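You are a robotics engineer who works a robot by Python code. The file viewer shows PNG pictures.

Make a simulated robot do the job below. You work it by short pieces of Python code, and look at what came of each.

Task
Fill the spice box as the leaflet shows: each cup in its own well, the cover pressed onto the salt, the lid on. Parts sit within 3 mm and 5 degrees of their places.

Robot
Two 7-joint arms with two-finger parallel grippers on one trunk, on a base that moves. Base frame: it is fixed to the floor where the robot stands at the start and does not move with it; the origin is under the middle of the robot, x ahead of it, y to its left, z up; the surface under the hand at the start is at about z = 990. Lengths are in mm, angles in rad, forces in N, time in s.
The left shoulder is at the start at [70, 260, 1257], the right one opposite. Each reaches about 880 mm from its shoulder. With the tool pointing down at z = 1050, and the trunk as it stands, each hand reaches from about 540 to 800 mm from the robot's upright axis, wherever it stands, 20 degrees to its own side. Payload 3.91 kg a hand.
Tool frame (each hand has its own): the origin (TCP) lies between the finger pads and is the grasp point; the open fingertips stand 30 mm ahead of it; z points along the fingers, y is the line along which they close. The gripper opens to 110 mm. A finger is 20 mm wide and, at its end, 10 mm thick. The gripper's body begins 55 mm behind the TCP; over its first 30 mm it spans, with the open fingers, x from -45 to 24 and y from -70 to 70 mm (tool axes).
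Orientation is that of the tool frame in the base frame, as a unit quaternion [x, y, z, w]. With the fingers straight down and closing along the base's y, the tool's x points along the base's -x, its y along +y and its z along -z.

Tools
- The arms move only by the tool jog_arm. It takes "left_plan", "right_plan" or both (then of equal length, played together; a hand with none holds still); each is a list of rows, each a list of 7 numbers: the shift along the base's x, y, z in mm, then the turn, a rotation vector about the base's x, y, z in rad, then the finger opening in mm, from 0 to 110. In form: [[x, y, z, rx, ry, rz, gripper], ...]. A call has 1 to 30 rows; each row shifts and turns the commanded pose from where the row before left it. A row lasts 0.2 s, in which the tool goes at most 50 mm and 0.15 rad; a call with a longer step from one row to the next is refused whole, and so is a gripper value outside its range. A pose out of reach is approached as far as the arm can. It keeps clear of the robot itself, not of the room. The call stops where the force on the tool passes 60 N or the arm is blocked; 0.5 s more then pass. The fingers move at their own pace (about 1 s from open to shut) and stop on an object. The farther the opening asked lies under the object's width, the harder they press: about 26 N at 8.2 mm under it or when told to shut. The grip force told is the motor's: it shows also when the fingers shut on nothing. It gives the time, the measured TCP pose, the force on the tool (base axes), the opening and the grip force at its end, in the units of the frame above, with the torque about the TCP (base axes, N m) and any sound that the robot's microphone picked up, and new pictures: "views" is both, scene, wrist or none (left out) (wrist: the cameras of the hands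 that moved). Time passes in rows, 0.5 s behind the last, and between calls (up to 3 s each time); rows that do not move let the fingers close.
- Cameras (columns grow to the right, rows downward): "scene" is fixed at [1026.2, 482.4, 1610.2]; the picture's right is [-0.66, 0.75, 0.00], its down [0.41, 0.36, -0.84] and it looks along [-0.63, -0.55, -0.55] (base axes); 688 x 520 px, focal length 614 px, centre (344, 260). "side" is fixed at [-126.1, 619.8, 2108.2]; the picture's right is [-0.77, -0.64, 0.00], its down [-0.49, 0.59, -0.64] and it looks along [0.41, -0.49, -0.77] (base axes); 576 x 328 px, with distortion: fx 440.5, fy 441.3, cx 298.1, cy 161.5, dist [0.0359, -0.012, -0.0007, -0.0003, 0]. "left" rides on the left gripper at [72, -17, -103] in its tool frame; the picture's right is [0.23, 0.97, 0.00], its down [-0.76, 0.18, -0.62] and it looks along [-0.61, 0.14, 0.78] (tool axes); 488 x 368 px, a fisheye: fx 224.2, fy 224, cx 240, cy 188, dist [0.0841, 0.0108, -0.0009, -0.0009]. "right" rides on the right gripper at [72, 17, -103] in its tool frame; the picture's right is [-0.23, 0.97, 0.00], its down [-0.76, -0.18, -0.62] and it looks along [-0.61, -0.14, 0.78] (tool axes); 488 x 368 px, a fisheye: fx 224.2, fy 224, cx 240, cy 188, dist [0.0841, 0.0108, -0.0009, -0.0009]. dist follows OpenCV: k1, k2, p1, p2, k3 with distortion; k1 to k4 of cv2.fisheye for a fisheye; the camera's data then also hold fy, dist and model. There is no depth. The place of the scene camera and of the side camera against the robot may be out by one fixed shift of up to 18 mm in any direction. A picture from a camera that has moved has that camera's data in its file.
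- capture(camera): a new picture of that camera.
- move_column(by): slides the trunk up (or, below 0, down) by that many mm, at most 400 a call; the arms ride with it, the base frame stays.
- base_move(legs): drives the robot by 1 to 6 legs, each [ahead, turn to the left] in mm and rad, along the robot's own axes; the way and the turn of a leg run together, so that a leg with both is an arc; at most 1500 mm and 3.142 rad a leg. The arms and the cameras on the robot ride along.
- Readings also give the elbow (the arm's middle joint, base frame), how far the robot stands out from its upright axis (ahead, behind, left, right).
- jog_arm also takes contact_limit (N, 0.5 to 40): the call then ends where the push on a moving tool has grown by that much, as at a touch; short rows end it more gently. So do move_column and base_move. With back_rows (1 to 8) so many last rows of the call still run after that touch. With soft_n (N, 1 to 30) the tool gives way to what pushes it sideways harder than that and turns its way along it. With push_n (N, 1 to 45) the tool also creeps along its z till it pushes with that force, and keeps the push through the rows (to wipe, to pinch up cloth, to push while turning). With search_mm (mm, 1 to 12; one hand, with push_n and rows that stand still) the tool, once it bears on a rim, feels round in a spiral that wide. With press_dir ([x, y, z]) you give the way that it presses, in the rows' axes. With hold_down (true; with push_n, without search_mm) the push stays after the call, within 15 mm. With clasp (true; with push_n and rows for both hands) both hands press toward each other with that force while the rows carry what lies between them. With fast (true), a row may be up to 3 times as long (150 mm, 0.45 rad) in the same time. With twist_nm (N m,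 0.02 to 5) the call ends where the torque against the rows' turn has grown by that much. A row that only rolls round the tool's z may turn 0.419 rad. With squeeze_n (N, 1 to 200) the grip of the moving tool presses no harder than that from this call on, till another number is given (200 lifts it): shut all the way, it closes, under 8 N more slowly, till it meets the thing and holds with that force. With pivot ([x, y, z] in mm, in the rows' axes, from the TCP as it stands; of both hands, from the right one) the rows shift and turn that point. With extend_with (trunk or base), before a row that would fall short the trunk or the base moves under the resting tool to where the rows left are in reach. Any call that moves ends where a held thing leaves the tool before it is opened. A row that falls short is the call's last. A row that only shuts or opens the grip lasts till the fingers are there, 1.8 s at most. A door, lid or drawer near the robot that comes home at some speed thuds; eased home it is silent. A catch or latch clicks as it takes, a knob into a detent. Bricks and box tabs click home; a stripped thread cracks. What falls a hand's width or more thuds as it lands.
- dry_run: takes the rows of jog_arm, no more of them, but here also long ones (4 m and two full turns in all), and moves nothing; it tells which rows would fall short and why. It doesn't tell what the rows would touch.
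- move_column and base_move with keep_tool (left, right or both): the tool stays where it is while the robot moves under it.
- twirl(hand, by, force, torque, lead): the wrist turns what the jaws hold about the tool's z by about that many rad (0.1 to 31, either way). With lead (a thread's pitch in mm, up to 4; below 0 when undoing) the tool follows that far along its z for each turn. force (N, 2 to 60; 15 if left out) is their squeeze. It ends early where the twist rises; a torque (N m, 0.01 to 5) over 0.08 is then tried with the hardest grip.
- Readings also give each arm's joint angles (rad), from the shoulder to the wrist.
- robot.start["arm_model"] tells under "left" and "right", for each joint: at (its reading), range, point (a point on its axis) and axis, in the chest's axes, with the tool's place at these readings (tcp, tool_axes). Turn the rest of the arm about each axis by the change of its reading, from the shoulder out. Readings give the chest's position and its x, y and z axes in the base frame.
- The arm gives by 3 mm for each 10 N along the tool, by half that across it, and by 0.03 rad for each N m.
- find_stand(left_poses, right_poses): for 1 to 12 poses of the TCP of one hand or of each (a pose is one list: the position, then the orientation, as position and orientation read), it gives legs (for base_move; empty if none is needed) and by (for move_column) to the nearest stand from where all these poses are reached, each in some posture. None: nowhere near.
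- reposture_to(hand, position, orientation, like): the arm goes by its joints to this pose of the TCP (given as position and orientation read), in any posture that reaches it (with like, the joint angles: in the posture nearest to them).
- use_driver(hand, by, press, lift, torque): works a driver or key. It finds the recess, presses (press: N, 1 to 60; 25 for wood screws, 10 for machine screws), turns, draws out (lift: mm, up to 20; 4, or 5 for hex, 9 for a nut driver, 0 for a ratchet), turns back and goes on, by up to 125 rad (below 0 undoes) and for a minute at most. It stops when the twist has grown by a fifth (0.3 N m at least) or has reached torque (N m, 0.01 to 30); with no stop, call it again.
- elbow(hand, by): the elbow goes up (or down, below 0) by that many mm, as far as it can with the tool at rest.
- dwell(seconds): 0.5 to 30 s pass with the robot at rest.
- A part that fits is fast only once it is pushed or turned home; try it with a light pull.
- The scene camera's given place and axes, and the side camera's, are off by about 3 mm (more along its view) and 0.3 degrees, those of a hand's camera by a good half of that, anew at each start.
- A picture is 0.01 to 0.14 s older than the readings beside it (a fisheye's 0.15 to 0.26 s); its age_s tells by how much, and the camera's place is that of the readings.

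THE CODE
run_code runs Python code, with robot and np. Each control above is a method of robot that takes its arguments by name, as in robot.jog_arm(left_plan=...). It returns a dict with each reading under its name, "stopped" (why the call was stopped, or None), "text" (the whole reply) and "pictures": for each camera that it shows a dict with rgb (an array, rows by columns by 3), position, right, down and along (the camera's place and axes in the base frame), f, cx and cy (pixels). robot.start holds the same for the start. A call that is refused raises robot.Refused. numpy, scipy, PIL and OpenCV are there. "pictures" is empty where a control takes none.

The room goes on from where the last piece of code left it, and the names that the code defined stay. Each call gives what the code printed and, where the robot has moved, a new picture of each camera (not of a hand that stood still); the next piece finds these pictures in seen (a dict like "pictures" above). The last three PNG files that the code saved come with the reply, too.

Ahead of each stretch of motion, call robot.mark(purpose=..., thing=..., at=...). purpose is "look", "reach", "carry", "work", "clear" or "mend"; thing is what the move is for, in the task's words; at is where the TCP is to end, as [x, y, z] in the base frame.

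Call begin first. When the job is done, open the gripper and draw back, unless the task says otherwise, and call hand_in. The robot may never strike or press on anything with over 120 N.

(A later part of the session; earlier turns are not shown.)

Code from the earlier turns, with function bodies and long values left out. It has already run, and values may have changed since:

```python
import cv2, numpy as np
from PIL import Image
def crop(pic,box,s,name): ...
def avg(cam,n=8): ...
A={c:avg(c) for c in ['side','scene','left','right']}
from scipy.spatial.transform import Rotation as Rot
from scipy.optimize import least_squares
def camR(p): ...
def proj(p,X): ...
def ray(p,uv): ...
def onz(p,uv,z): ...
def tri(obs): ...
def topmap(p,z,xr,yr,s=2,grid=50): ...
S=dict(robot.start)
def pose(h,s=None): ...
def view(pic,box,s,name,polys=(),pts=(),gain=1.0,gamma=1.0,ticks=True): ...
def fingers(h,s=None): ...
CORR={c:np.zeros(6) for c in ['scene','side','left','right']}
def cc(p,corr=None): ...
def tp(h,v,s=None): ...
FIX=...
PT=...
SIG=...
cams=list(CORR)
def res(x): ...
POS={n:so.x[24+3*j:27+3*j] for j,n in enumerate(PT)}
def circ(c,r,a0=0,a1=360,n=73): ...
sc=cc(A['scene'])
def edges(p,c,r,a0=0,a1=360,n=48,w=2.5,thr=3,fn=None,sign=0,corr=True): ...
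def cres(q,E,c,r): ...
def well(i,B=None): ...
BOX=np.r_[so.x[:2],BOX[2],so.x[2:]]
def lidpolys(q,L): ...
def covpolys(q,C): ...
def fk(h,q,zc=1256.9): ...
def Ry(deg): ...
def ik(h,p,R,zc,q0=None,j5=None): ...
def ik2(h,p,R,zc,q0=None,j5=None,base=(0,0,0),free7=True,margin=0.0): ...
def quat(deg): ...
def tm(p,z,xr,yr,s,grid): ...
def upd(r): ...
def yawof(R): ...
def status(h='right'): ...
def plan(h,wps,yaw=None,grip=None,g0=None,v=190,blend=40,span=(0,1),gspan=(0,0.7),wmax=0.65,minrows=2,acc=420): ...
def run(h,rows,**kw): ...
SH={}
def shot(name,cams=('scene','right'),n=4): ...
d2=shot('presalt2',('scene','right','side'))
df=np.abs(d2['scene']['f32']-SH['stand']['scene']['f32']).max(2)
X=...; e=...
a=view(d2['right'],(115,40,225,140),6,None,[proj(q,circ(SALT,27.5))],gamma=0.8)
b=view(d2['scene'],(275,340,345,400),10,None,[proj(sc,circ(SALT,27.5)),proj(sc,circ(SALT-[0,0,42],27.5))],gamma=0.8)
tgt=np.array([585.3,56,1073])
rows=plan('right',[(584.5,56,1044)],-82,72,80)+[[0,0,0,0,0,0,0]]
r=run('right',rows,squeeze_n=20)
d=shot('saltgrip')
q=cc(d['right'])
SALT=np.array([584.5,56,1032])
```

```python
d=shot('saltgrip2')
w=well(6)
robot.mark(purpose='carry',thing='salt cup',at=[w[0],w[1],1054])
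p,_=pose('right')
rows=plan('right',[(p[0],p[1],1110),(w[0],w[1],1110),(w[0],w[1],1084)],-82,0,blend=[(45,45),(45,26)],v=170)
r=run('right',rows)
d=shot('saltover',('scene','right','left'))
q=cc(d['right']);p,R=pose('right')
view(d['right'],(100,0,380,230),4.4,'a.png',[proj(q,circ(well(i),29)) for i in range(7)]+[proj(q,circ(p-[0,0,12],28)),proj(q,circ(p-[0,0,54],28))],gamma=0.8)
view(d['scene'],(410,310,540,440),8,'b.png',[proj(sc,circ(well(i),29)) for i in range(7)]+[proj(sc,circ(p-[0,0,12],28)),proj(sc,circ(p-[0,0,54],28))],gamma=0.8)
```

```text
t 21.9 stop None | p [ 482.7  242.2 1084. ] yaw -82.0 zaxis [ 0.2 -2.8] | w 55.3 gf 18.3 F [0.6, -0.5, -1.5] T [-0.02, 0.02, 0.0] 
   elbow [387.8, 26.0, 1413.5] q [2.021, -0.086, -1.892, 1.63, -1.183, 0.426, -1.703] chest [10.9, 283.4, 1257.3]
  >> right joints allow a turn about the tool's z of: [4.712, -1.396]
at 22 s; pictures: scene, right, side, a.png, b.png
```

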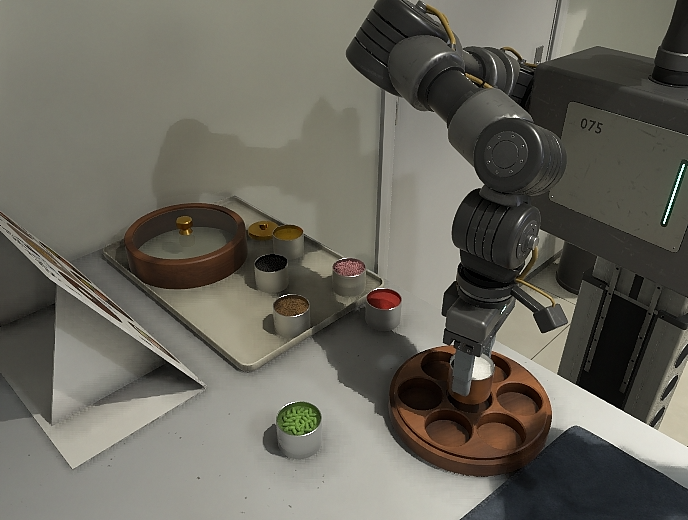

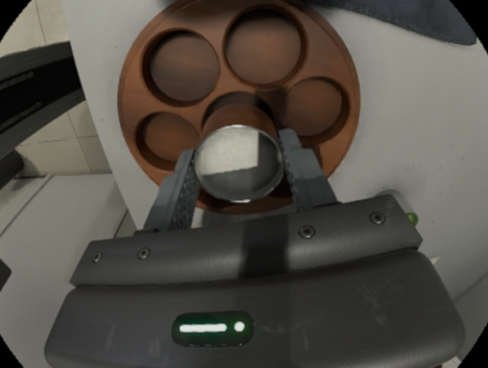

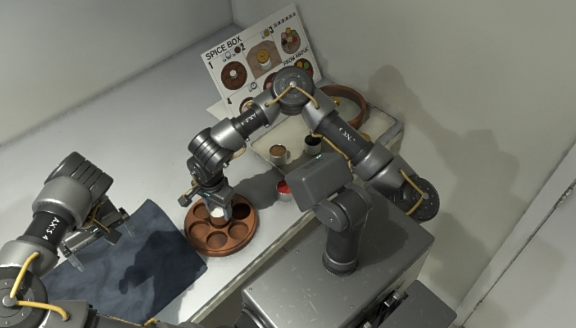

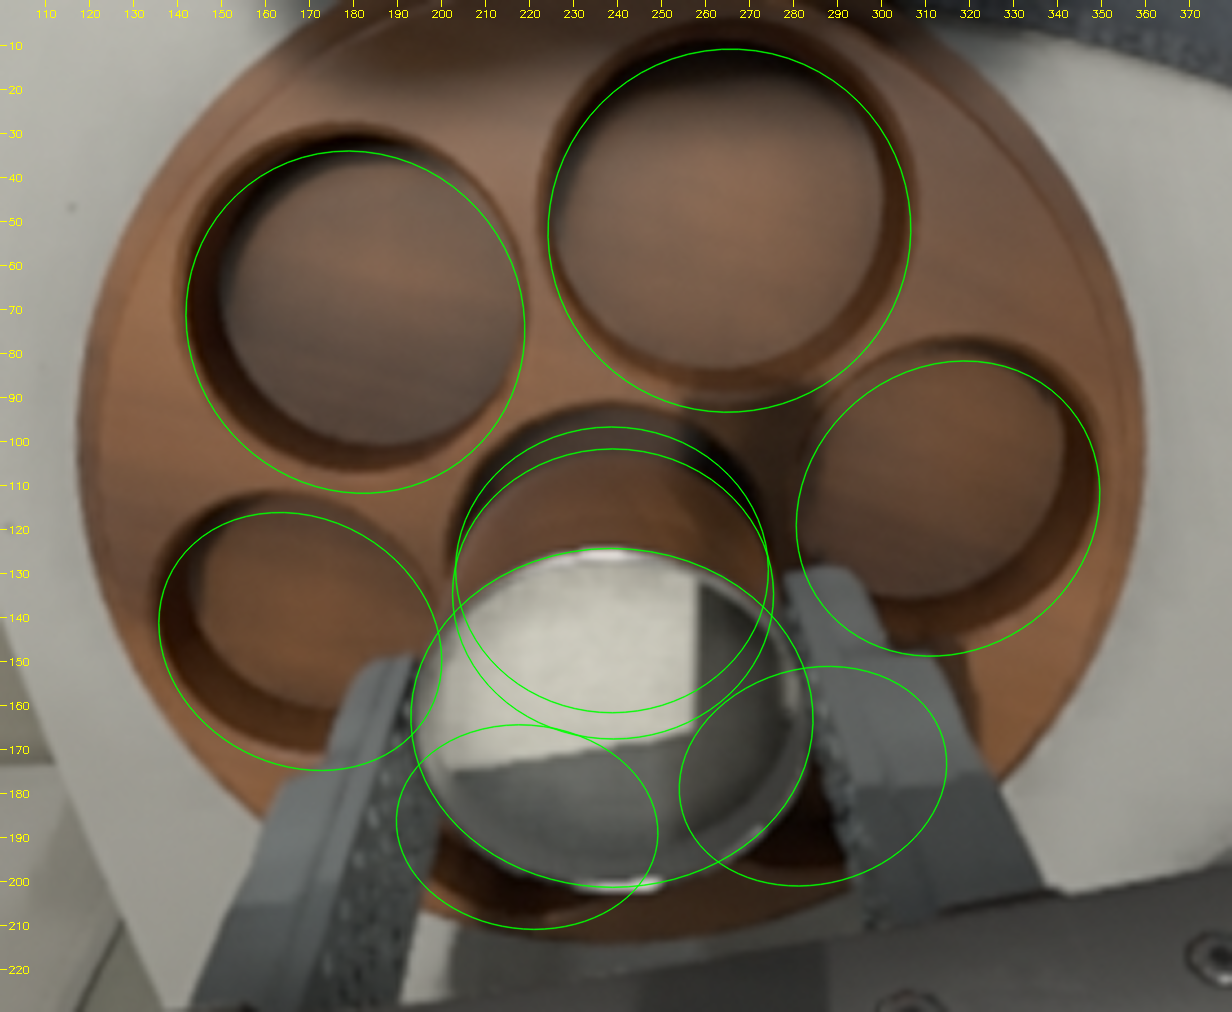

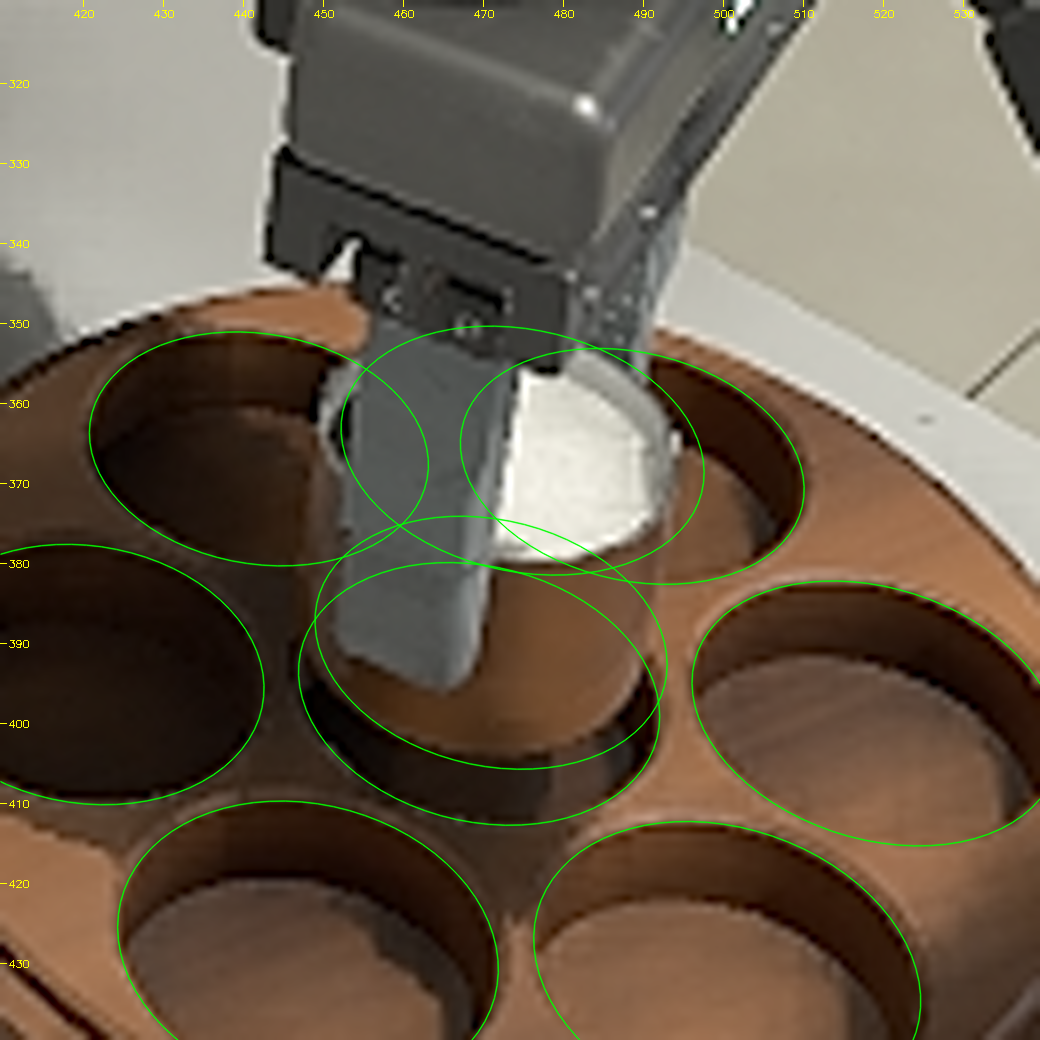

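```python
def fitbox(p,idx,B0=None,w=(7,3,1.5),mask=None,free=(0,1,4),thr=3):
    B=np.array(BOX if B0 is None else B0,float);q=cc(p);free=list(free)
    for ww in w:
        E={}
        for i in idx:
            e=edges(p,well(i,B),B[5],w=ww,thr=thr,n=60)
            if mask is not None and len(e): e=e[mask(e,i)]
            if len(e)>2:E[i]=e
        def f(x):
            b=B.copy();b[free]=x
            return np.concatenate([cres(q,E[i],well(i,b),b[5]) for i in E])
        so=least_squares(f,B[free],loss='cauchy',f_scale=0.5);B[free]=so.x
    E={i:e[np.abs(cres(q,e,well(i,B),B[5]))<1.0] for i,e in E.items()}
    return B,E,np.median(np.abs(so.fun))
HM=np.zeros((368,488),np.uint8)
cv2.fillPoly(HM,[np.array([(0,245),(85,236),(140,225),(156,175),(178,146),(196,140),(212,126),(238,120),(262,124),(278,125),(298,125),(318,148),(340,198),(392,190),(488,250),(488,368),(0,368)])],1)
hmask=lambda e,i=None: HM[np.clip(e[:,1].round().astype(int),0,367),np.clip(e[:,0].round().astype(int),0,487)]==0
B0=BOX.copy();B0[:2]+=[-1,4.3]
B1,E1,m=fitbox(d['right'],[0,1,2,3,6],B0,w=(2.5,1.5),mask=hmask,free=(0,1,2,4,5));print(B1,m)
def fitcirc(p,c,r,w=(4,2),fn=None,mask=None,sign=0,thr=3,freer=True,n=60,a0=0,a1=360):
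    q=cc(p);c=np.array(c,float)
    for ww in w:
        e=edges(p,c,r,a0,a1,w=ww,fn=fn,sign=sign,thr=thr,n=n)
        if mask is not None: e=e[mask(e)]
        so=least_squares(lambda x:cres(q,e,[x[0],x[1],c[2]],x[2] if freer else r),[c[0],c[1],r],loss='cauchy',f_scale=0.5)
        c[:2]=so.x[:2]
        if freer:r=so.x[2]
    return c,r,e[np.abs(so.fun)<1.0],np.median(np.abs(so.fun))
sat=lambda im:(im.max(2)-im.min(2))/(im.max(2)+12)*100
CE=[]
tiles=[]
for sh,cam,names in [('stand','scene',['green','red']),('presalt','side',['green']),('start','left',['green']),('start','right',['red']),('stand','right',['red']),('presalt','right',['green','red']),('presalt3','right',['green','red']),('saltgrip','right',['green','red'])]:
    for n in names:
        p_=SH[sh][cam];c,r_,e,m=fitcirc(p_,np.r_[POS[n][:2],1032.5],26.3,fn=sat,sign=-1)
        print(sh,cam,n,c,round(r_,2),len(e),round(m,2));CE.append((sh,cam,n,e))
        u=proj(cc(p_),c);hw=int(np.ptp(e[:,0])*0.7)+3
        t=view(p_,(u[0]-hw,u[1]-hw,u[0]+hw,u[1]+hw),max(1,300//(2*hw)),None,[proj(cc(p_),circ(c,r_))],e,ticks=False);tiles.append(cv2.resize(t,(300,300)))
while len(tiles)%4:tiles.append(tiles[0]*0)
Image.fromarray(np.vstack([np.hstack(tiles[i:i+4]) for i in range(0,len(tiles),4)])).save('b.png')
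view(d['right'],(100,0,380,230),4.4,'a.png',[],np.vstack(list(E1.values())),gamma=0.8)
```

```text
[ 482.29  245.35 1015.86   63.73    7.67   29.57] 0.3946953570429621
stand scene green [ 665.33  110.87 1032.5 ] 26.55 60 0.13
stand scene red [ 407.12   39.41 1032.5 ] 26.33 60 0.11
presalt side green [ 669.13  110.54 1032.5 ] 25.46 60 0.12
start left green [ 666.23  111.28 1032.5 ] 25.27 59 0.27
start right red [ 409.74   40.95 1032.5 ] 25.52 60 0.07
stand right red [ 407.91   41.98 1032.5 ] 25.86 60 0.17
presalt right green [ 665.82  114.36 1032.5 ] 26.65 25 0.13
presalt right red [ 407.07   42.47 1032.5 ] 25.52 44 0.23
presalt3 right green [ 664.55  113.16 1032.5 ] 25.72 56 0.39
presalt3 right red [ 410.75   43.38 1032.5 ] 25.67 58 0.18
saltgrip right green [ 667.54  114.77 1032.5 ] 26.4 56 0.29
saltgrip right red [ 409.53   43.77 1032.5 ] 25.99 60 0.18
at 22 s; pictures: b.png, a.png
```

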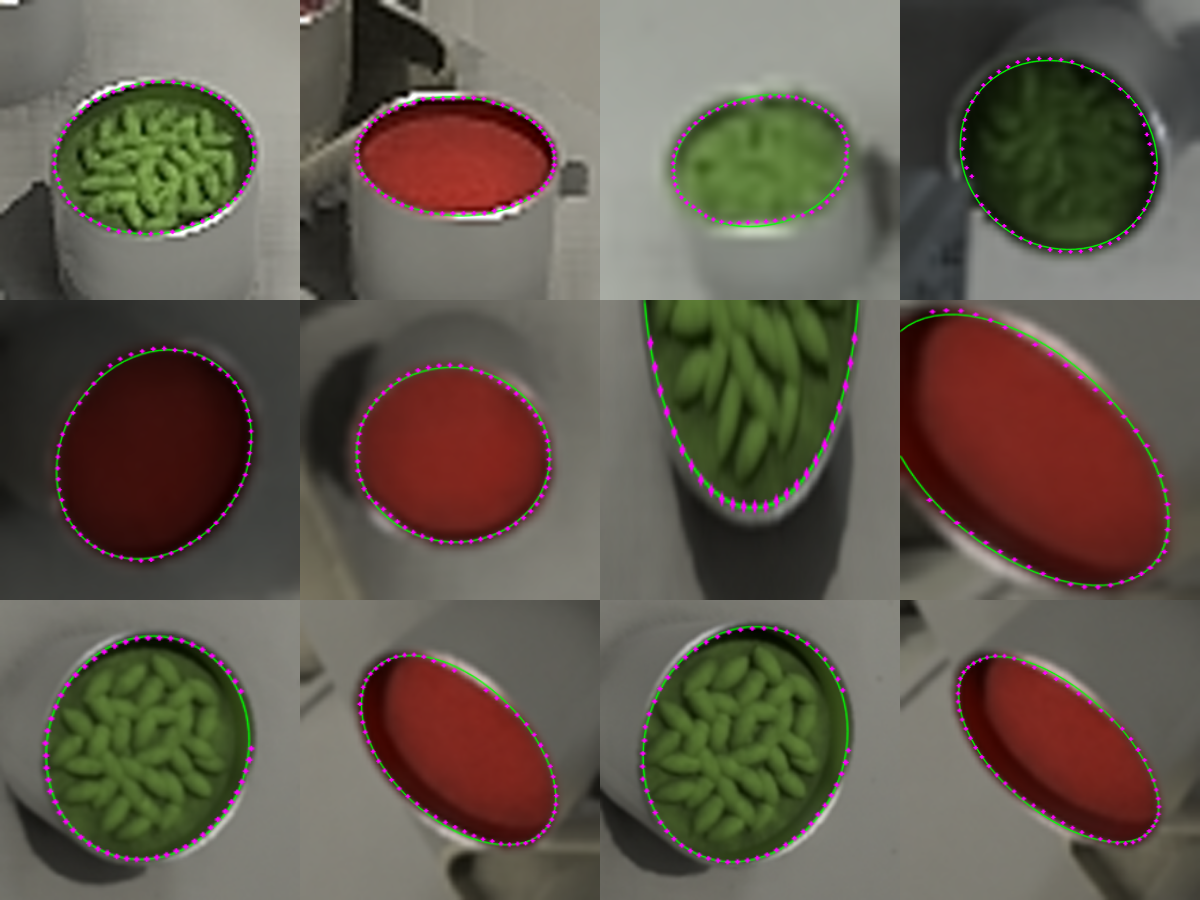

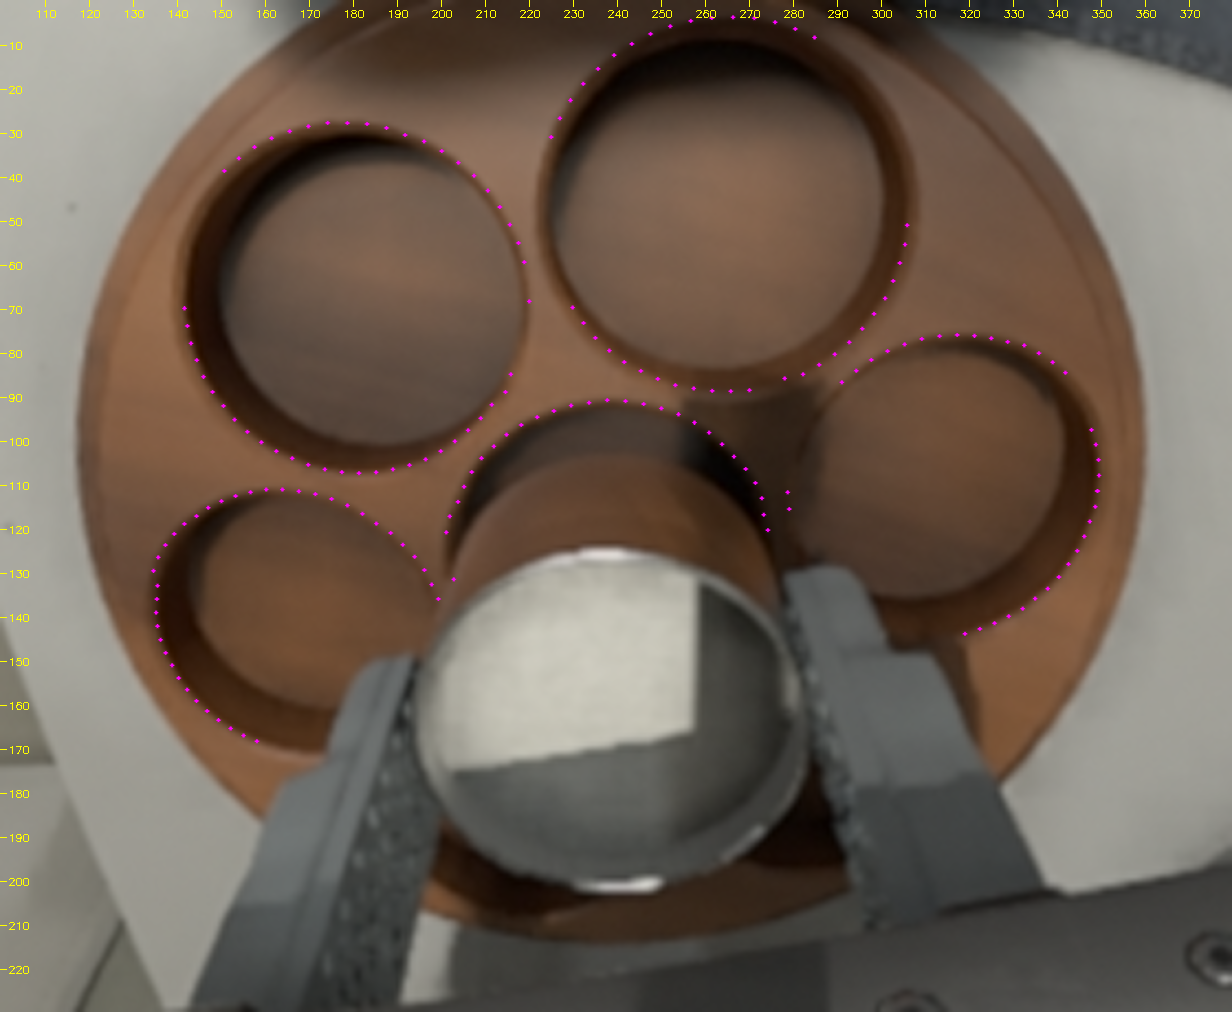

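```python
OBS=[]  # (shot,cam,kind,key,edges)
for sh,cam,n,e in CE: OBS.append((sh,cam,'cup',n,e[::2]))
B1,E1,m=fitbox(d['right'],[0,1,2,3,6],B1,w=(1.5,1.5),mask=hmask,free=(0,1,2,4,5));print(B1,m)
for i,e in E1.items(): OBS.append(('saltover','right','well',i,e))
for sh,cam,idx in [('stand','scene',range(7)),('stand','side',range(7)),('start','left',[0,1,5,6]),('stand','left',range(7)),('stand','right',[1,2,3]),('start','right',range(7))]:
    B,E,m=fitbox(SH[sh][cam],idx,w=(2,1.5,1.2));print(sh,cam,B,m)
    for i,e in E.items():
        if len(e)>5:OBS.append((sh,cam,'well',i,e[::2]))
c,r_,e,m=fitcirc(d['right'],p-[0,0,12],28,w=(2,1.5),sign=-1,fn=lambda im:im[...,2]);print(c,r_,m);OBS.append(('saltover','right','held',0,e))
c2,r2,e2,m=fitcirc(d['scene'],p-[0,3,12],28,w=(1.5,1.2),sign=-1,fn=lambda im:im[...,2],mask=lambda e:(e[:,0]<452)|((e[:,0]>473)&(e[:,1]>357))|(e[:,0]>483),freer=False);print(c2,r2,m)
a=view(d['right'],(180,90,300,210),6,None,[],e);b=view(d['scene'],(435,340,507,412),10,None,[],e2)
Image.fromarray(np.hstack([a,b])).save('a.png')
OBS.append(('saltover','scene','held',0,e2[e2[:,1]<372]))
for k in ('presalt','presalt3','saltgrip','saltgrip2','saltover'):
    pp=SH[k]['right'];p_,R_=pose('right',pp['S']);print(k,R_.T@(pp['position']-p_),(camR(pp)@R_)[2]*1000)
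def BA(OBS,FIX,init=None):
    shots=sorted({(o[0],o[1]) for o in OBS if o[1] in('left','right')});cupn=sorted({o[3] for o in OBS if o[2]=='cup'})
    V={**{c:CORR[c].copy() for c in cams},**{s:np.zeros(6) for s in shots},**{n:POS[n].copy() for n in cupn},'box':BOX.copy(),'held':np.array([0,0,12.]),'r':np.array([26.2,28])}
    keys=list(V);ix=np.cumsum([0]+[len(V[k]) for k in keys])
    un=lambda x:{k:x[ix[i]:ix[i+1]] for i,k in enumerate(keys)}
    def f(x,verb=False):
        v=un(x);r=[v[c]/SIG[c] for c in cams]+[v[s]/[.5,.5,.5,1.5,1.5,1.5] for s in shots]+[[v['held'][1]/0.3,(v['r'][1]-28)/0.3]]
        Q={}
        for sh,cam,kind,key,e in OBS:
            if (sh,cam) not in Q:
                q=cc(SH[sh][cam],v)
                if (sh,cam) in v: q=cc(q,{cam:v[(sh,cam)]})
                Q[(sh,cam)]=q
            q=Q[(sh,cam)]
            if kind=='cup':rr=cres(q,e,v[key],v['r'][0])
            elif kind=='well':rr=cres(q,e,well(key,v['box']),v['box'][5])
            else: rr=cres(q,e,tp('right',v['held'],SH[sh][cam]['S']),v['r'][1])
            if verb and (rr.std()>0.4 or abs(rr.mean())>0.4): print('   ',sh,cam,kind,key,rr.mean().round(2),rr.std().round(2))
            r.append(rr/0.8)
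        for p,X,uv,s in FIX: r.append((proj(cc(p,v),X)-uv)/s)
        return np.concatenate(r)
    so=least_squares(f,np.concatenate([V[k] for k in keys]),max_nfev=12)
    f(so.x,True)
    return un(so.x),un(np.sqrt(np.diag(np.linalg.inv(so.jac.T@so.jac))))
v,sg=BA(OBS,FIX)
for k in v: print(k,v[k],'+-',sg[k])
print(tp('right',v['held']))
```

```text
[ 482.3   245.29 1015.73   63.73    7.66   29.57] 0.37553500830161823
stand scene [ 482.42  241.33 1017.66   63.73    7.57   29.06] 0.11080061320026757
stand side [ 485.02  241.35 1017.66   63.73    7.62   29.06] 0.10222515880788302
start left [ 483.12  242.05 1017.66   63.73    7.51   29.06] 0.19259292475844542
stand left [ 481.32  245.14 1017.66   63.73    7.84   29.06] 0.12539294464555292
stand right [ 483.    243.13 1017.66   63.73    7.58   29.06] 0.17810167926016898
start right [ 485.19  244.33 1017.66   63.73    7.52   29.06] 0.15546693229477157
[ 482.96  241.62 1072.  ] 28.10286924985473 0.45837453826817587
[ 482.99  237.55 1072.  ] 28 0.29027000079472143
presalt [  74.25   16.79 -103.09] [-606.42 -143.27  782.13]
presalt3 [  72.84   17.9  -103.01] [-605.87 -144.    782.43]
saltgrip [  75.05   18.72 -103.81] [-606.04 -141.71  782.71]
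saltgrip2 [  75.05   18.72 -103.81] [-606.04 -141.71  782.71]
saltover [  73.58   18.27 -103.91] [-606.23 -141.81  782.54]
    start left cup green 0.52 0.39
    presalt3 right cup green 0.06 0.42
    saltgrip right cup green -0.22 0.41
    saltover right well 0 0.13 0.49
    saltover right well 1 -0.4 0.37
    saltover right well 2 -0.23 0.53
    saltover right well 3 0.12 0.43
    saltover right held 0 -0.15 0.49
    saltover scene held 0 0.4 0.45
scene [10.82  0.71 -2.98 -7.71  1.26 -8.11] +- [1.43 1.31 1.2  1.61 1.75 1.47]
side [-3.61  7.44 -0.62 -1.53  2.21  1.44] +- [5.28 5.52 4.18 4.   3.91 3.18]
left [-1.17 -1.78 -0.35  0.44 -1.66 -3.54] +- [0.59 0.59 0.75 2.15 1.84 1.6 ]
right [ 0.31  0.36  0.83 -1.16  1.19 -2.99] +- [0.36 0.45 0.58 1.77 1.22 1.27]
('presalt', 'right') [ 0.44 -0.61  0.75  0.2   1.95  0.53] +- [0.35 0.35 0.36 1.39 1.24 1.16]
('presalt3', 'right') [ 0.61  0.43 -1.6  -0.34  0.11  0.28] +- [0.34 0.32 0.31 1.37 1.18 1.09]
('saltgrip', 'right') [-0.37  0.24  1.46 -1.61 -1.94  0.11] +- [0.33 0.31 0.3  1.39 1.18 1.07]
('saltover', 'right') [-0.03  1.2   0.21 -1.4   0.14  0.47] +- [0.33 0.35 0.35 1.33 1.24 1.23]
('stand', 'left') [-0.55  0.2  -0.05 -0.39 -1.62 -0.9 ] +- [0.45 0.45 0.47 1.29 1.29 1.31]
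('stand', 'right') [-0.04 -0.1  -0.48  0.71  0.45 -0.46] +- [0.42 0.42 0.43 1.22 1.16 1.19]
('start', 'left') [ 0.8  -0.01 -0.21 -0.01  1.81  0.28] +- [0.43 0.43 0.45 1.28 1.29 1.32]
('start', 'right') [-0.02 -0.58 -0.39  1.45  0.41 -1.63] +- [0.44 0.45 0.46 1.27 1.1  1.12]
green [ 666.64  113.42 1032.85] +- [0.36 0.41 0.6 ]
red [ 408.34   41.74 1032.4 ] +- [0.39 0.4  0.6 ]
box [ 482.7   243.93 1017.83   63.68    7.75   29.36] +- [0.28 0.4  0.59 0.1  0.08 0.05]
held [-2.42  0.29 11.23] +- [0.43 0.25 0.61]
r [26.04 28.22] +- [0.07 0.12]
[ 483.32  239.81 1072.78]
at 22 s; pictures: a.png
```

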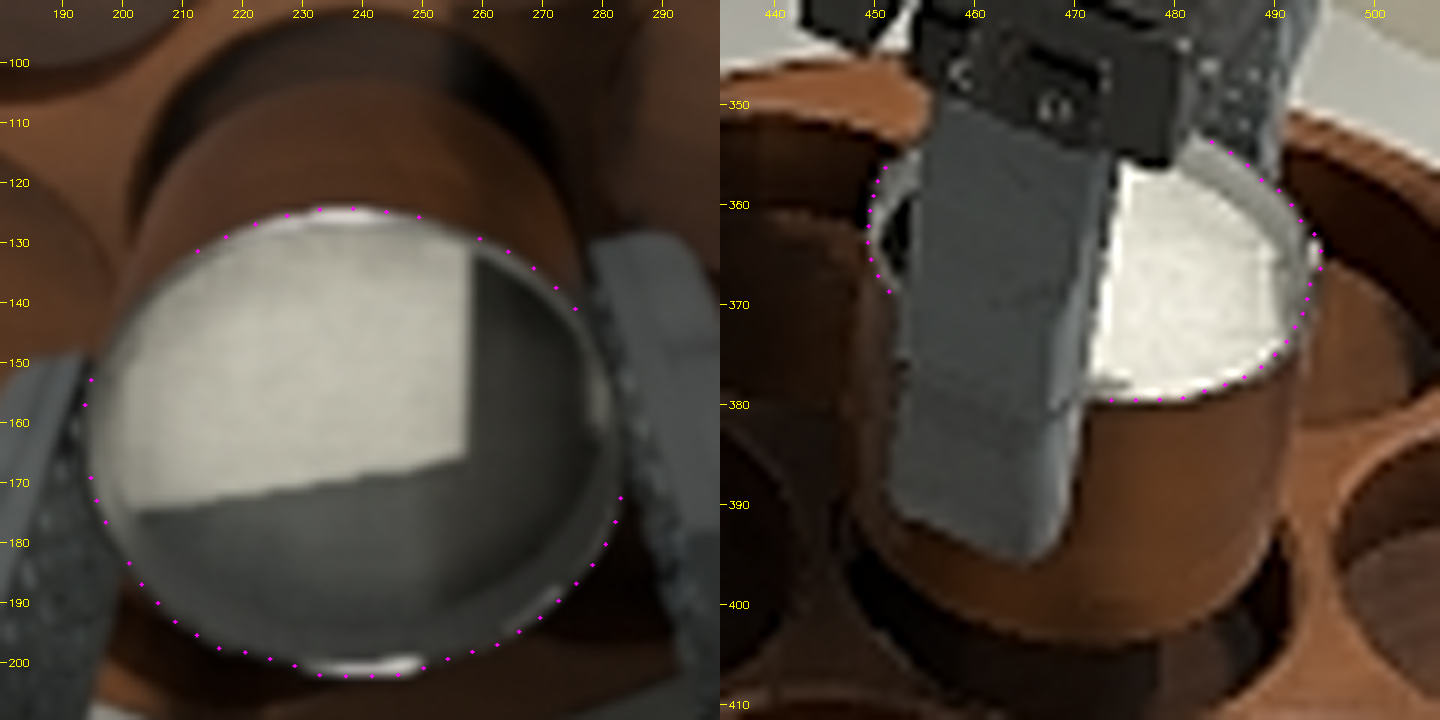

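```python
MOUNT={}
for h in ('left','right'):
    ts=[];Rs=[]
    for k in SH:
        if h in SH[k] and k not in('presalt2','saltgrip2'):
            pp=SH[k][h];p_,R_=pose(h,pp['S']);ts.append(R_.T@(pp['position']-p_));Rs.append(camR(pp)@R_)
    MOUNT[h]=(np.mean(ts,0),Rot.from_matrix(Rs).mean().as_matrix());print(h,MOUNT[h][0],np.std(ts,0))
def tie(pp):
    h=pp['cam']
    if h in MOUNT:
        pp.setdefault('rawpos',pp['position'].copy())
        p_,_=pose(h,pp['S']);Rt=camR(pp).T@MOUNT[h][1];pp['Rt']=Rt;pp['position']=p_+Rt@MOUNT[h][0]
for k in SH:
    for pp in SH[k].values(): tie(pp)
def shot(name,cams=('scene','right'),n=4):
    d={}
    for c in cams:
        d[c]=avg(c,n);d[c]['cam']=c;d[c]['S']=dict(S);tie(d[c])
    SH[name]=d;return d
def cc(p,corr=None):
    k=(corr or CORR)[p['cam']];R=camR(p);q=dict(p)
    q['position']=p['position']+k[:3]@R
    q['right'],q['down'],q['along']=Rot.from_rotvec(k[3:6]/1000).as_matrix().T@R
    if len(k)>6:
        q['f']=p['f']+k[6];q['fy']=p['fy']+k[7];q['cx']=p['cx']+k[8];q['cy']=p['cy']+k[9];q['dist']=p['dist']+[k[10]/1000,0,0,0]
    return q
for h in('left','right'):
    CORR[h]=np.r_[CORR[h][:6],np.zeros(5)];SIG[h]=np.r_[SIG[h][:6],3,3,2,2,10]
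v,sg=BA(OBS,FIX)
for k in v: print(k,v[k],'+-',sg[k])
print(tp('right',v['held']))
```

```text
left [  72.38  -16.4  -103.83] [1.33 0.81 0.23]
right [  73.34   17.98 -103.27] [1.07 0.68 0.77]
    stand scene cup green -0.4 0.21
    start left cup green 0.46 0.39
    presalt right cup green -0.12 0.42
    saltover right well 0 0.07 0.44
    saltover right well 2 -0.14 0.53
    saltover right well 3 -0.0 0.4
    saltover right held 0 -0.12 0.46
    saltover scene held 0 0.34 0.46
scene [ 9.91  0.72 -4.68 -7.03  1.95 -6.66] +- [1.5  1.33 1.35 1.64 1.84 1.52]
side [-3.86  8.05 -3.12 -1.25  3.3   3.27] +- [5.3  5.54 4.35 4.   3.92 3.2 ]
left [-0.65 -0.47  1.58 -0.37 -0.46 -1.62 -1.54 -1.33  0.68  0.23  1.57] +- [0.84 0.83 1.34 2.74 2.71 1.77 1.12 1.26 1.   0.94 2.86]
right [ 0.76  1.08  2.45 -0.88  2.97 -2.3  -2.65 -2.36  1.26  0.2   8.48] +- [0.46 0.54 0.92 2.57 2.55 1.39 0.72 0.99 0.83 0.69 2.2 ]
('presalt', 'right') [-0.43 -0.76  0.97  0.26  1.22 -0.17] +- [0.35 0.36 0.37 1.4  1.27 1.18]
('presalt3', 'right') [ 0.5   0.81 -0.81 -1.03  0.57  0.07] +- [0.34 0.32 0.31 1.37 1.19 1.1 ]
('saltgrip', 'right') [-0.08 -0.51  0.18 -0.3  -1.38 -0.37] +- [0.33 0.31 0.32 1.4  1.2  1.08]
('saltover', 'right') [ 0.29  0.94 -0.28 -0.56  0.8   0.83] +- [0.34 0.35 0.38 1.34 1.25 1.25]
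('stand', 'left') [-0.35 -0.04 -0.08  0.32 -0.76 -0.17] +- [0.46 0.46 0.48 1.34 1.36 1.36]
('stand', 'right') [-0.13 -0.26  0.4   0.4  -1.47 -0.66] +- [0.43 0.42 0.45 1.25 1.2  1.2 ]
('start', 'left') [ 0.58  0.15 -0.09 -0.61  1.11  0.05] +- [0.44 0.45 0.47 1.32 1.33 1.36]
('start', 'right') [-0.32 -0.3  -0.51  1.33  0.6  -0.42] +- [0.45 0.45 0.47 1.29 1.25 1.21]
green [ 666.8   112.04 1032.12] +- [0.38 0.49 0.66]
red [ 407.33   40.76 1032.21] +- [0.44 0.44 0.63]
box [ 482.52  243.62 1017.34   63.81    7.63   29.41] +- [0.31 0.47 0.65 0.12 0.09 0.06]
held [-2.66  0.21 11.4 ] +- [0.48 0.26 0.64]
r [26.07 28.2 ] +- [0.08 0.13]
[ 483.28  239.56 1072.61]
at 22 s; pictures: none, as the robot has not moved
```

```python
for c in cams: CORR[c]=v[c].copy()
BOX=v['box'].copy();POS['green']=v['green'].copy();POS['red']=v['red'].copy()
sc=cc(A['scene']);sd=cc(A['side'])
p,R=pose('right')
t=p[:2]+[-0.7,4.1]
robot.mark(purpose='carry',thing='salt cup',at=[t[0],t[1],1053.5])
rows=[[-0.45,2.7,-2.5,0,0,0,0],[-0.25,1.4,-3.5,0,0,0,0]]+[[0,0,-4.5,0,0,0,0]]*4+[[0,0,-3,0,0,0,0],[0,0,-2,0,0,0,0],[0,0,-1.5,0,0,0,0],[0,0,-1.2,0,0,0,0],[0,0,-1,0,0,0,0]]
r=run('right',rows,contact_limit=3.5)
d=shot('saltin')
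view(d['right'],(100,0,380,230),4,'a.png',gamma=0.8)
view(d['scene'],(410,320,540,440),7,'b.png',gamma=0.8)
```

```text
t 24.6 stop stopped in row 11 (right hand): the force on the tool changed by as much as was asked; the commanded pose now lies on the row's line, as far along as the tool got | p [ 481.8  245.5 1053.9] yaw -81.9 zaxis [-1.3 -1.5] | w 55.3 gf 18.1 F [-0.7, -0.3, 1.3] T [0.02, -0.02, 0.03] 
   elbow [399.3, 28.6, 1393.4] q [1.965, -0.099, -1.916, 1.632, -1.162, 0.37, -1.689] chest [10.5, 283.7, 1257.3]
  >> right joints allow a turn about the tool's z of: [4.712, -1.396]
  >> stopped in row 11 (right hand): the force on the tool changed by as much as was asked; the commanded pose now lies on the row's line, as far along as the tool got
at 25 s; pictures: scene, right, side, a.png, b.png
```

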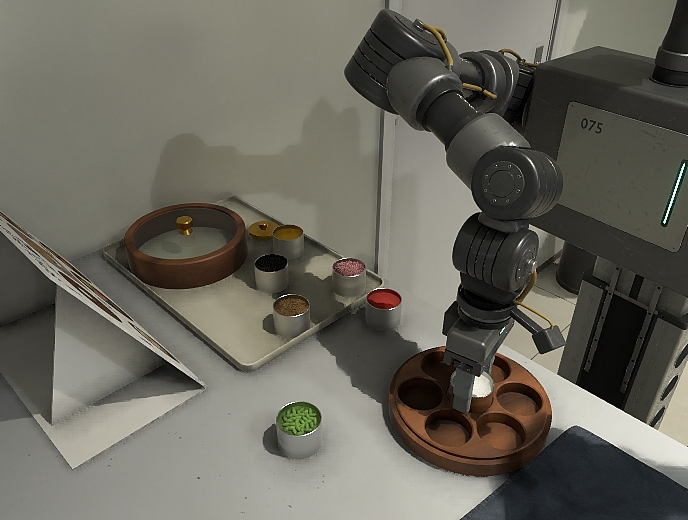

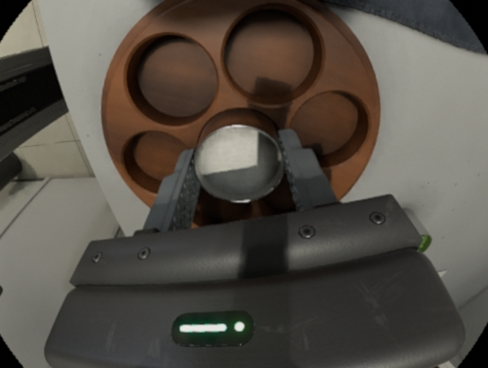

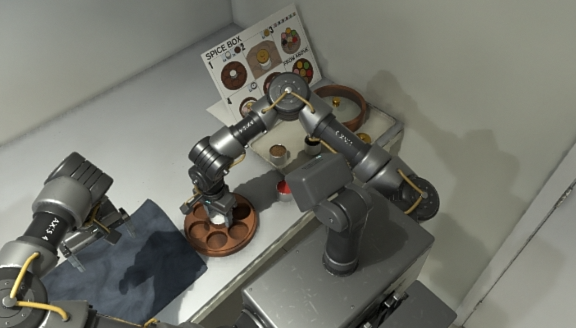

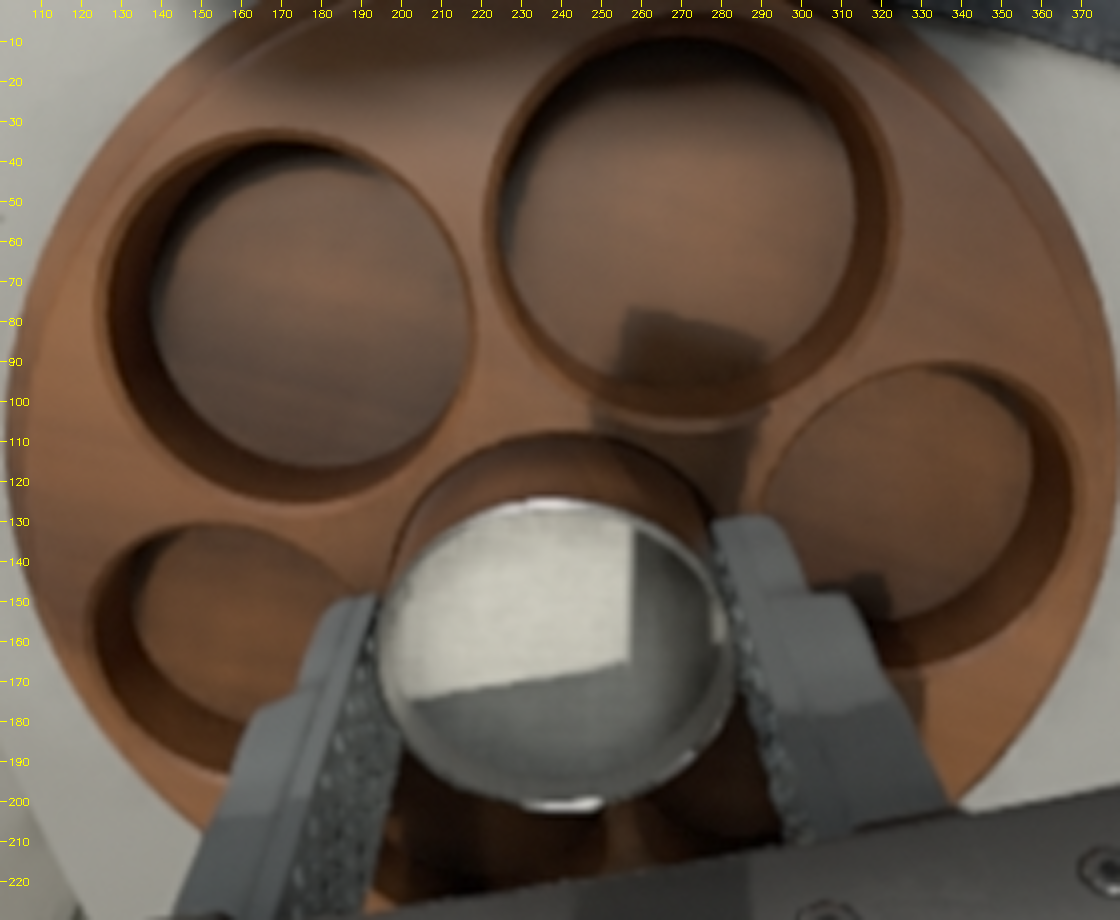

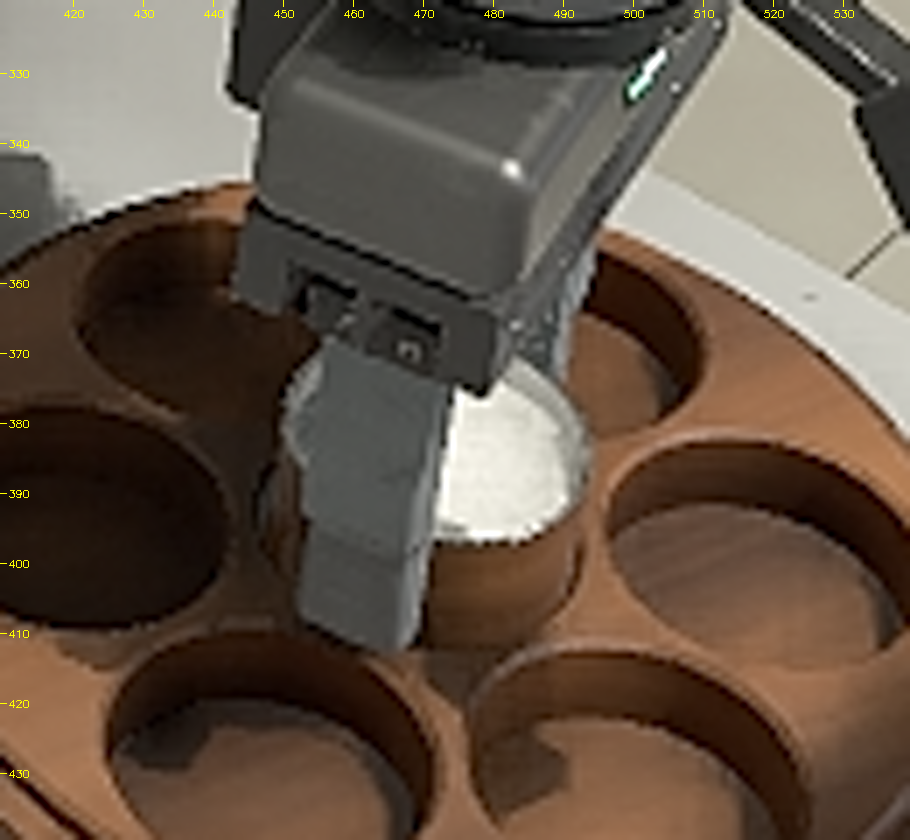

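```python
rc=cc(A['right'])
for n in ('brown','black','yellow','pink'):
    X,e=tri([(cc(A[c]),np.array(u)) for c,u in PT[n]]);POS[n]=X;print(n,X,e)
COV,e=tri([(sc,np.array((263,229))),(rc,np.array((150.5,103.8))),(sd,np.array((361,139.5)))]);print(COV,e)
p,R=pose('right')
robot.mark(purpose='clear',thing='salt cup',at=[p[0],p[1],1120])
r=run('right',[[0,0,0,0,0,0,66]])
robot.mark(purpose='reach',thing='cover',at=[COV[0],COV[1],1033])
rows=plan('right',[(p[0],p[1],1130),(COV[0],COV[1],1130),(COV[0],COV[1],1075)],-97,38,66,blend=[(48,70),(70,45)],v=230,gspan=(0.2,0.7),span=(0.1,0.9))
print(len(rows),robot.dry_run(right_plan=rows)['text'])
r=run('right',rows)
d=shot('precov',('scene','right','side'))
q=cc(d['right'])
view(d['right'],(170,70,310,190),8,'a.png',covpolys(q,COV),gamma=0.7)
view(d['scene'],(375,330,570,490),5,'b.png',[proj(sc,circ(well(i),29.3)) for i in range(6)]+[proj(sc,circ(np.r_[BOX[:2],1042],28))],gamma=0.8)
```

```text
brown [ 517.86  -51.76 1036.52] [array([-0.3, -0.3]), array([-0. , -0.2]), array([-0.1,  0.1])]
black [ 458.64 -158.69 1034.22] [array([0.2, 0.4]), array([-0., -1.]), array([-0.2, -0.6])]
yellow [ 371.15 -207.67 1036.31] [array([-0.3, -0.1]), array([ 0.6, -0. ]), array([0.2, 0. ])]
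pink [ 382.15  -52.74 1035.53] [array([-0.2, -0.2]), array([0. , 0.2]), array([-0. ,  0.2])]
[ 353.99 -295.24  998.97] [array([0.1, 0.4]), array([ 1. , -0.1]), array([ 0.5, -0.5])]
t 25.2 stop None | p [ 483.   245.6 1053.1] yaw -82.5 zaxis [0. 0.] | w 66.6 gf 0.1 F [0.2, -0.4, -0.8] T [0.0, 0.0, -0.01] 
   elbow [400.1, 31.0, 1389.8] q [1.963, -0.096, -1.915, 1.637, -1.164, 0.367, -1.679] chest [10.7, 283.5, 1257.3]
  >> left_mean force: [-0.25, 0.11, 0.4]
  >> right_mean force: [-0.21, 0.18, 0.23]
  >> right joints allow a turn about the tool's z of: [4.712, -1.396]
17 every row is in reach
t 29.7 stop None | p [ 354.1 -294.6 1075.2] yaw -96.5 zaxis [-1.3  1.5] | w 39.5 gf 0.1 F [0.0, 0.9, -0.1] T [0.05, 0.0, 0.02] 
   elbow [119.8, -337.2, 1367.7] q [2.412, 1.157, -2.449, 1.869, -1.403, 0.269, -2.58] chest [10.4, 283.3, 1257.2]
  >> right joints allow a turn about the tool's z of: [5.585, -0.349]
at 30 s; pictures: scene, right, side, a.png, b.png
```

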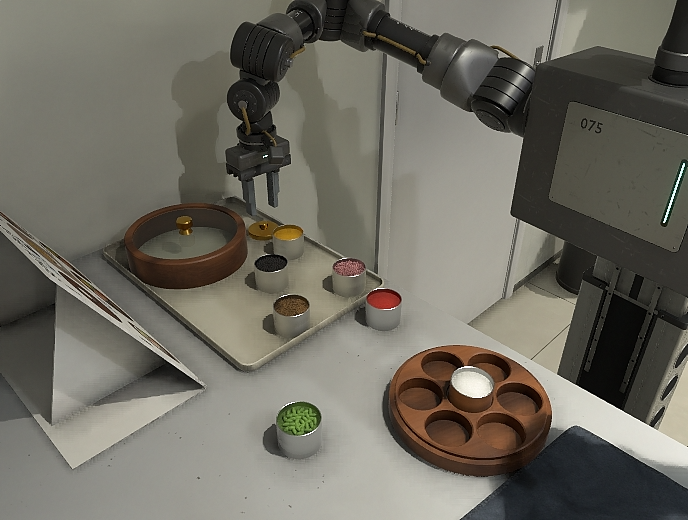

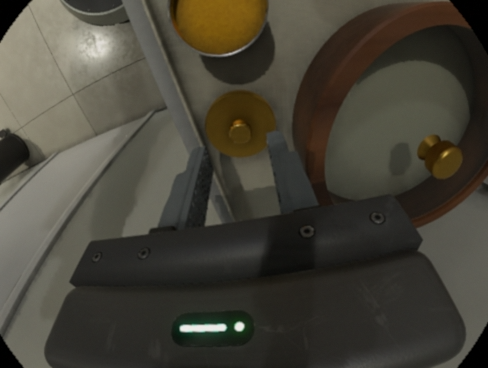

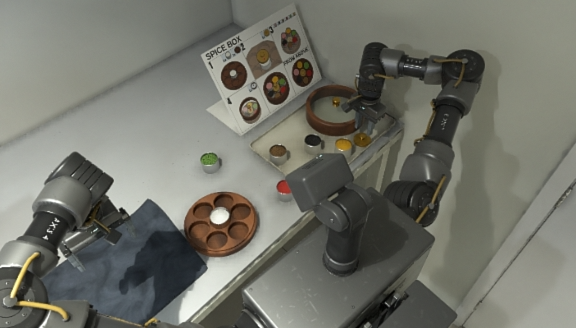

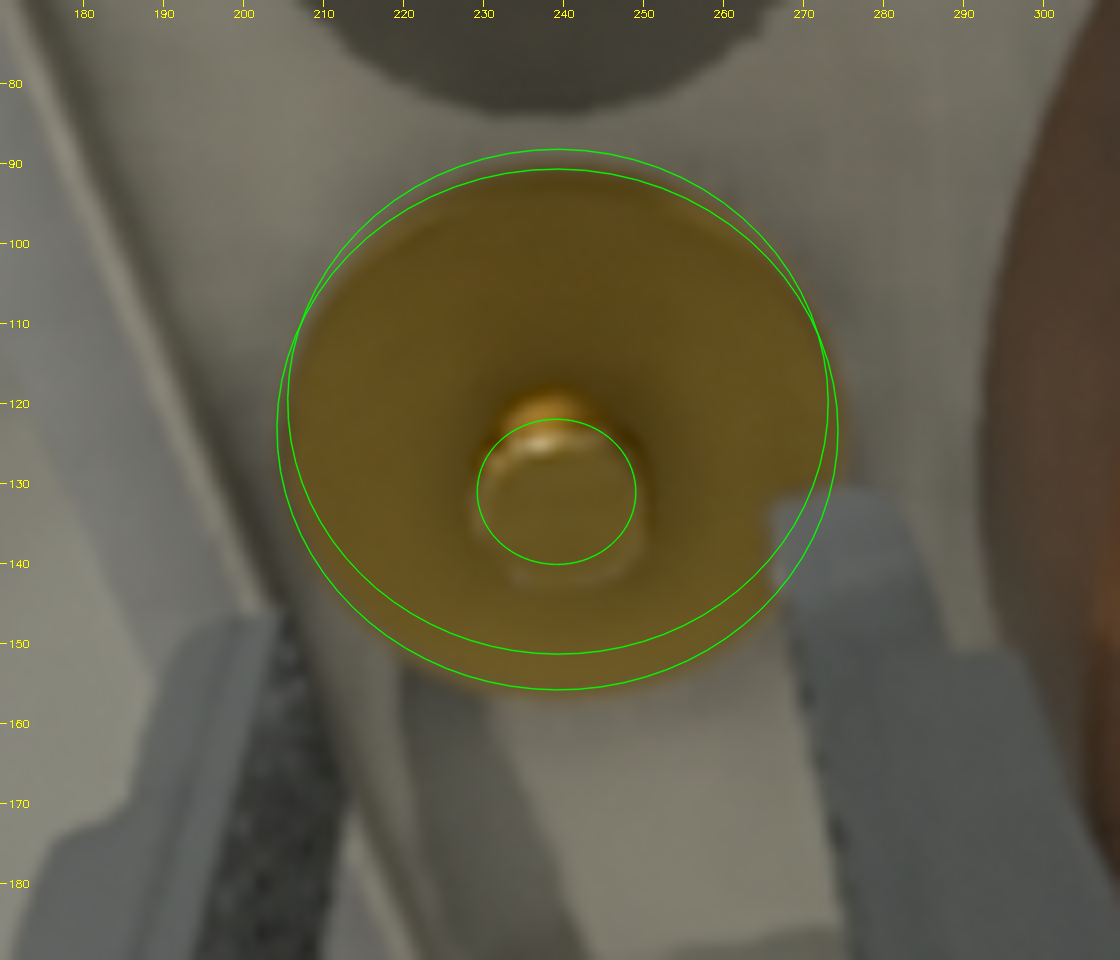

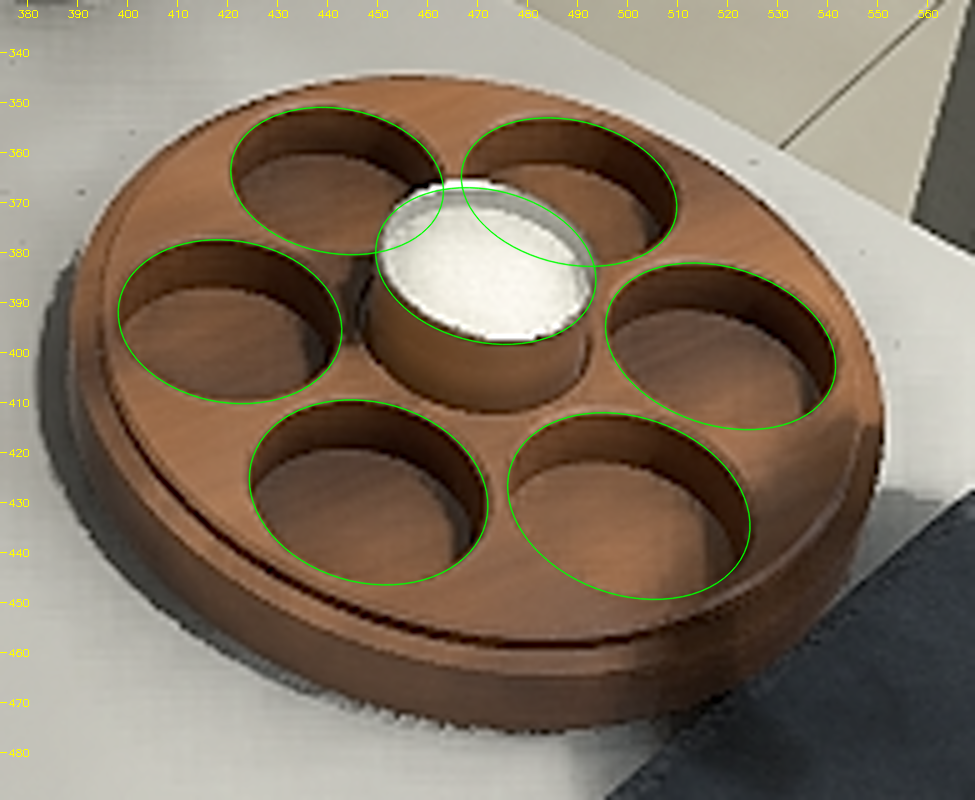

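```python
for z in (999,1001):
    c,r_,e,m=fitcirc(d['right'],np.r_[COV[:2],z],30,w=(3,1.5),fn=sat,sign=-1,mask=lambda e:~((e[:,0]>262)&(e[:,1]>126))&(e[:,1]>106));print(c,r_,m)
    c2,r2,e2,m=fitcirc(SH['stand']['scene'],np.r_[COV[:2],z],30,w=(2,1.5),fn=sat,sign=-1,mask=lambda e:(e[:,1]<229)&(e[:,0]<274),freer=False);print(' scene',c2,r2,m)
    c2,r2,e2,m=fitcirc(A['right'],np.r_[COV[:2],z],30,w=(2,1.5),fn=sat,sign=-1);print(' start',c2,r2,m)
K,e=tri([(q,np.array((239,133.3))),(sc,np.array((263,223.2))),(rc,np.array((147,106.5)))]);print('cover knob',K,e)
K2,e=tri([(q,np.array((447.5,162))),(sc,np.array((183.8,219.3))),(cc(d['side']),np.array((336,100)))]);print('lid knob',K2,e)
a=view(d['right'],(215,105,265,155),12,None,[],gamma=1,gain=2)
b=view(SH['stand']['scene'],(238,205,288,255),12,None,[],gamma=0.8,gain=1.3)
Image.fromarray(np.hstack([a,b])).save('a.png')
LID=np.array([K2[0],K2[1],1042])
view(d['right'],(280,0,488,240),4.5,'b.png',lidpolys(q,LID),gamma=0.7)
```

```text
[ 354.19 -296.32  999.  ] 30.277570057263574 0.1560922458745497
 scene [ 350.2  -297.97  999.  ] 30 0.05625267233708129
 start [ 353.58 -296.92  999.  ] 30.94318850856329 0.3402184516839803
[ 354.48 -295.53 1001.  ] 29.937840643456607 0.15978862511451183
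 scene [ 352.27 -295.26 1001.  ] 30 0.07982410466392265
 start [ 354.1  -296.67 1001.  ] 31.650583906311628 0.37240326262802725
cover knob [ 353.11 -296.75 1012.42] [array([-0.3,  0.6]), array([-0.5, -0.2]), array([ 0.7, -0.4])]
lid knob [ 498.11 -335.85 1066.98] [array([-1.2, -0. ]), array([0.6, 0.5]), array([-0.1, -0.6])]
at 30 s; pictures: a.png, b.png
```

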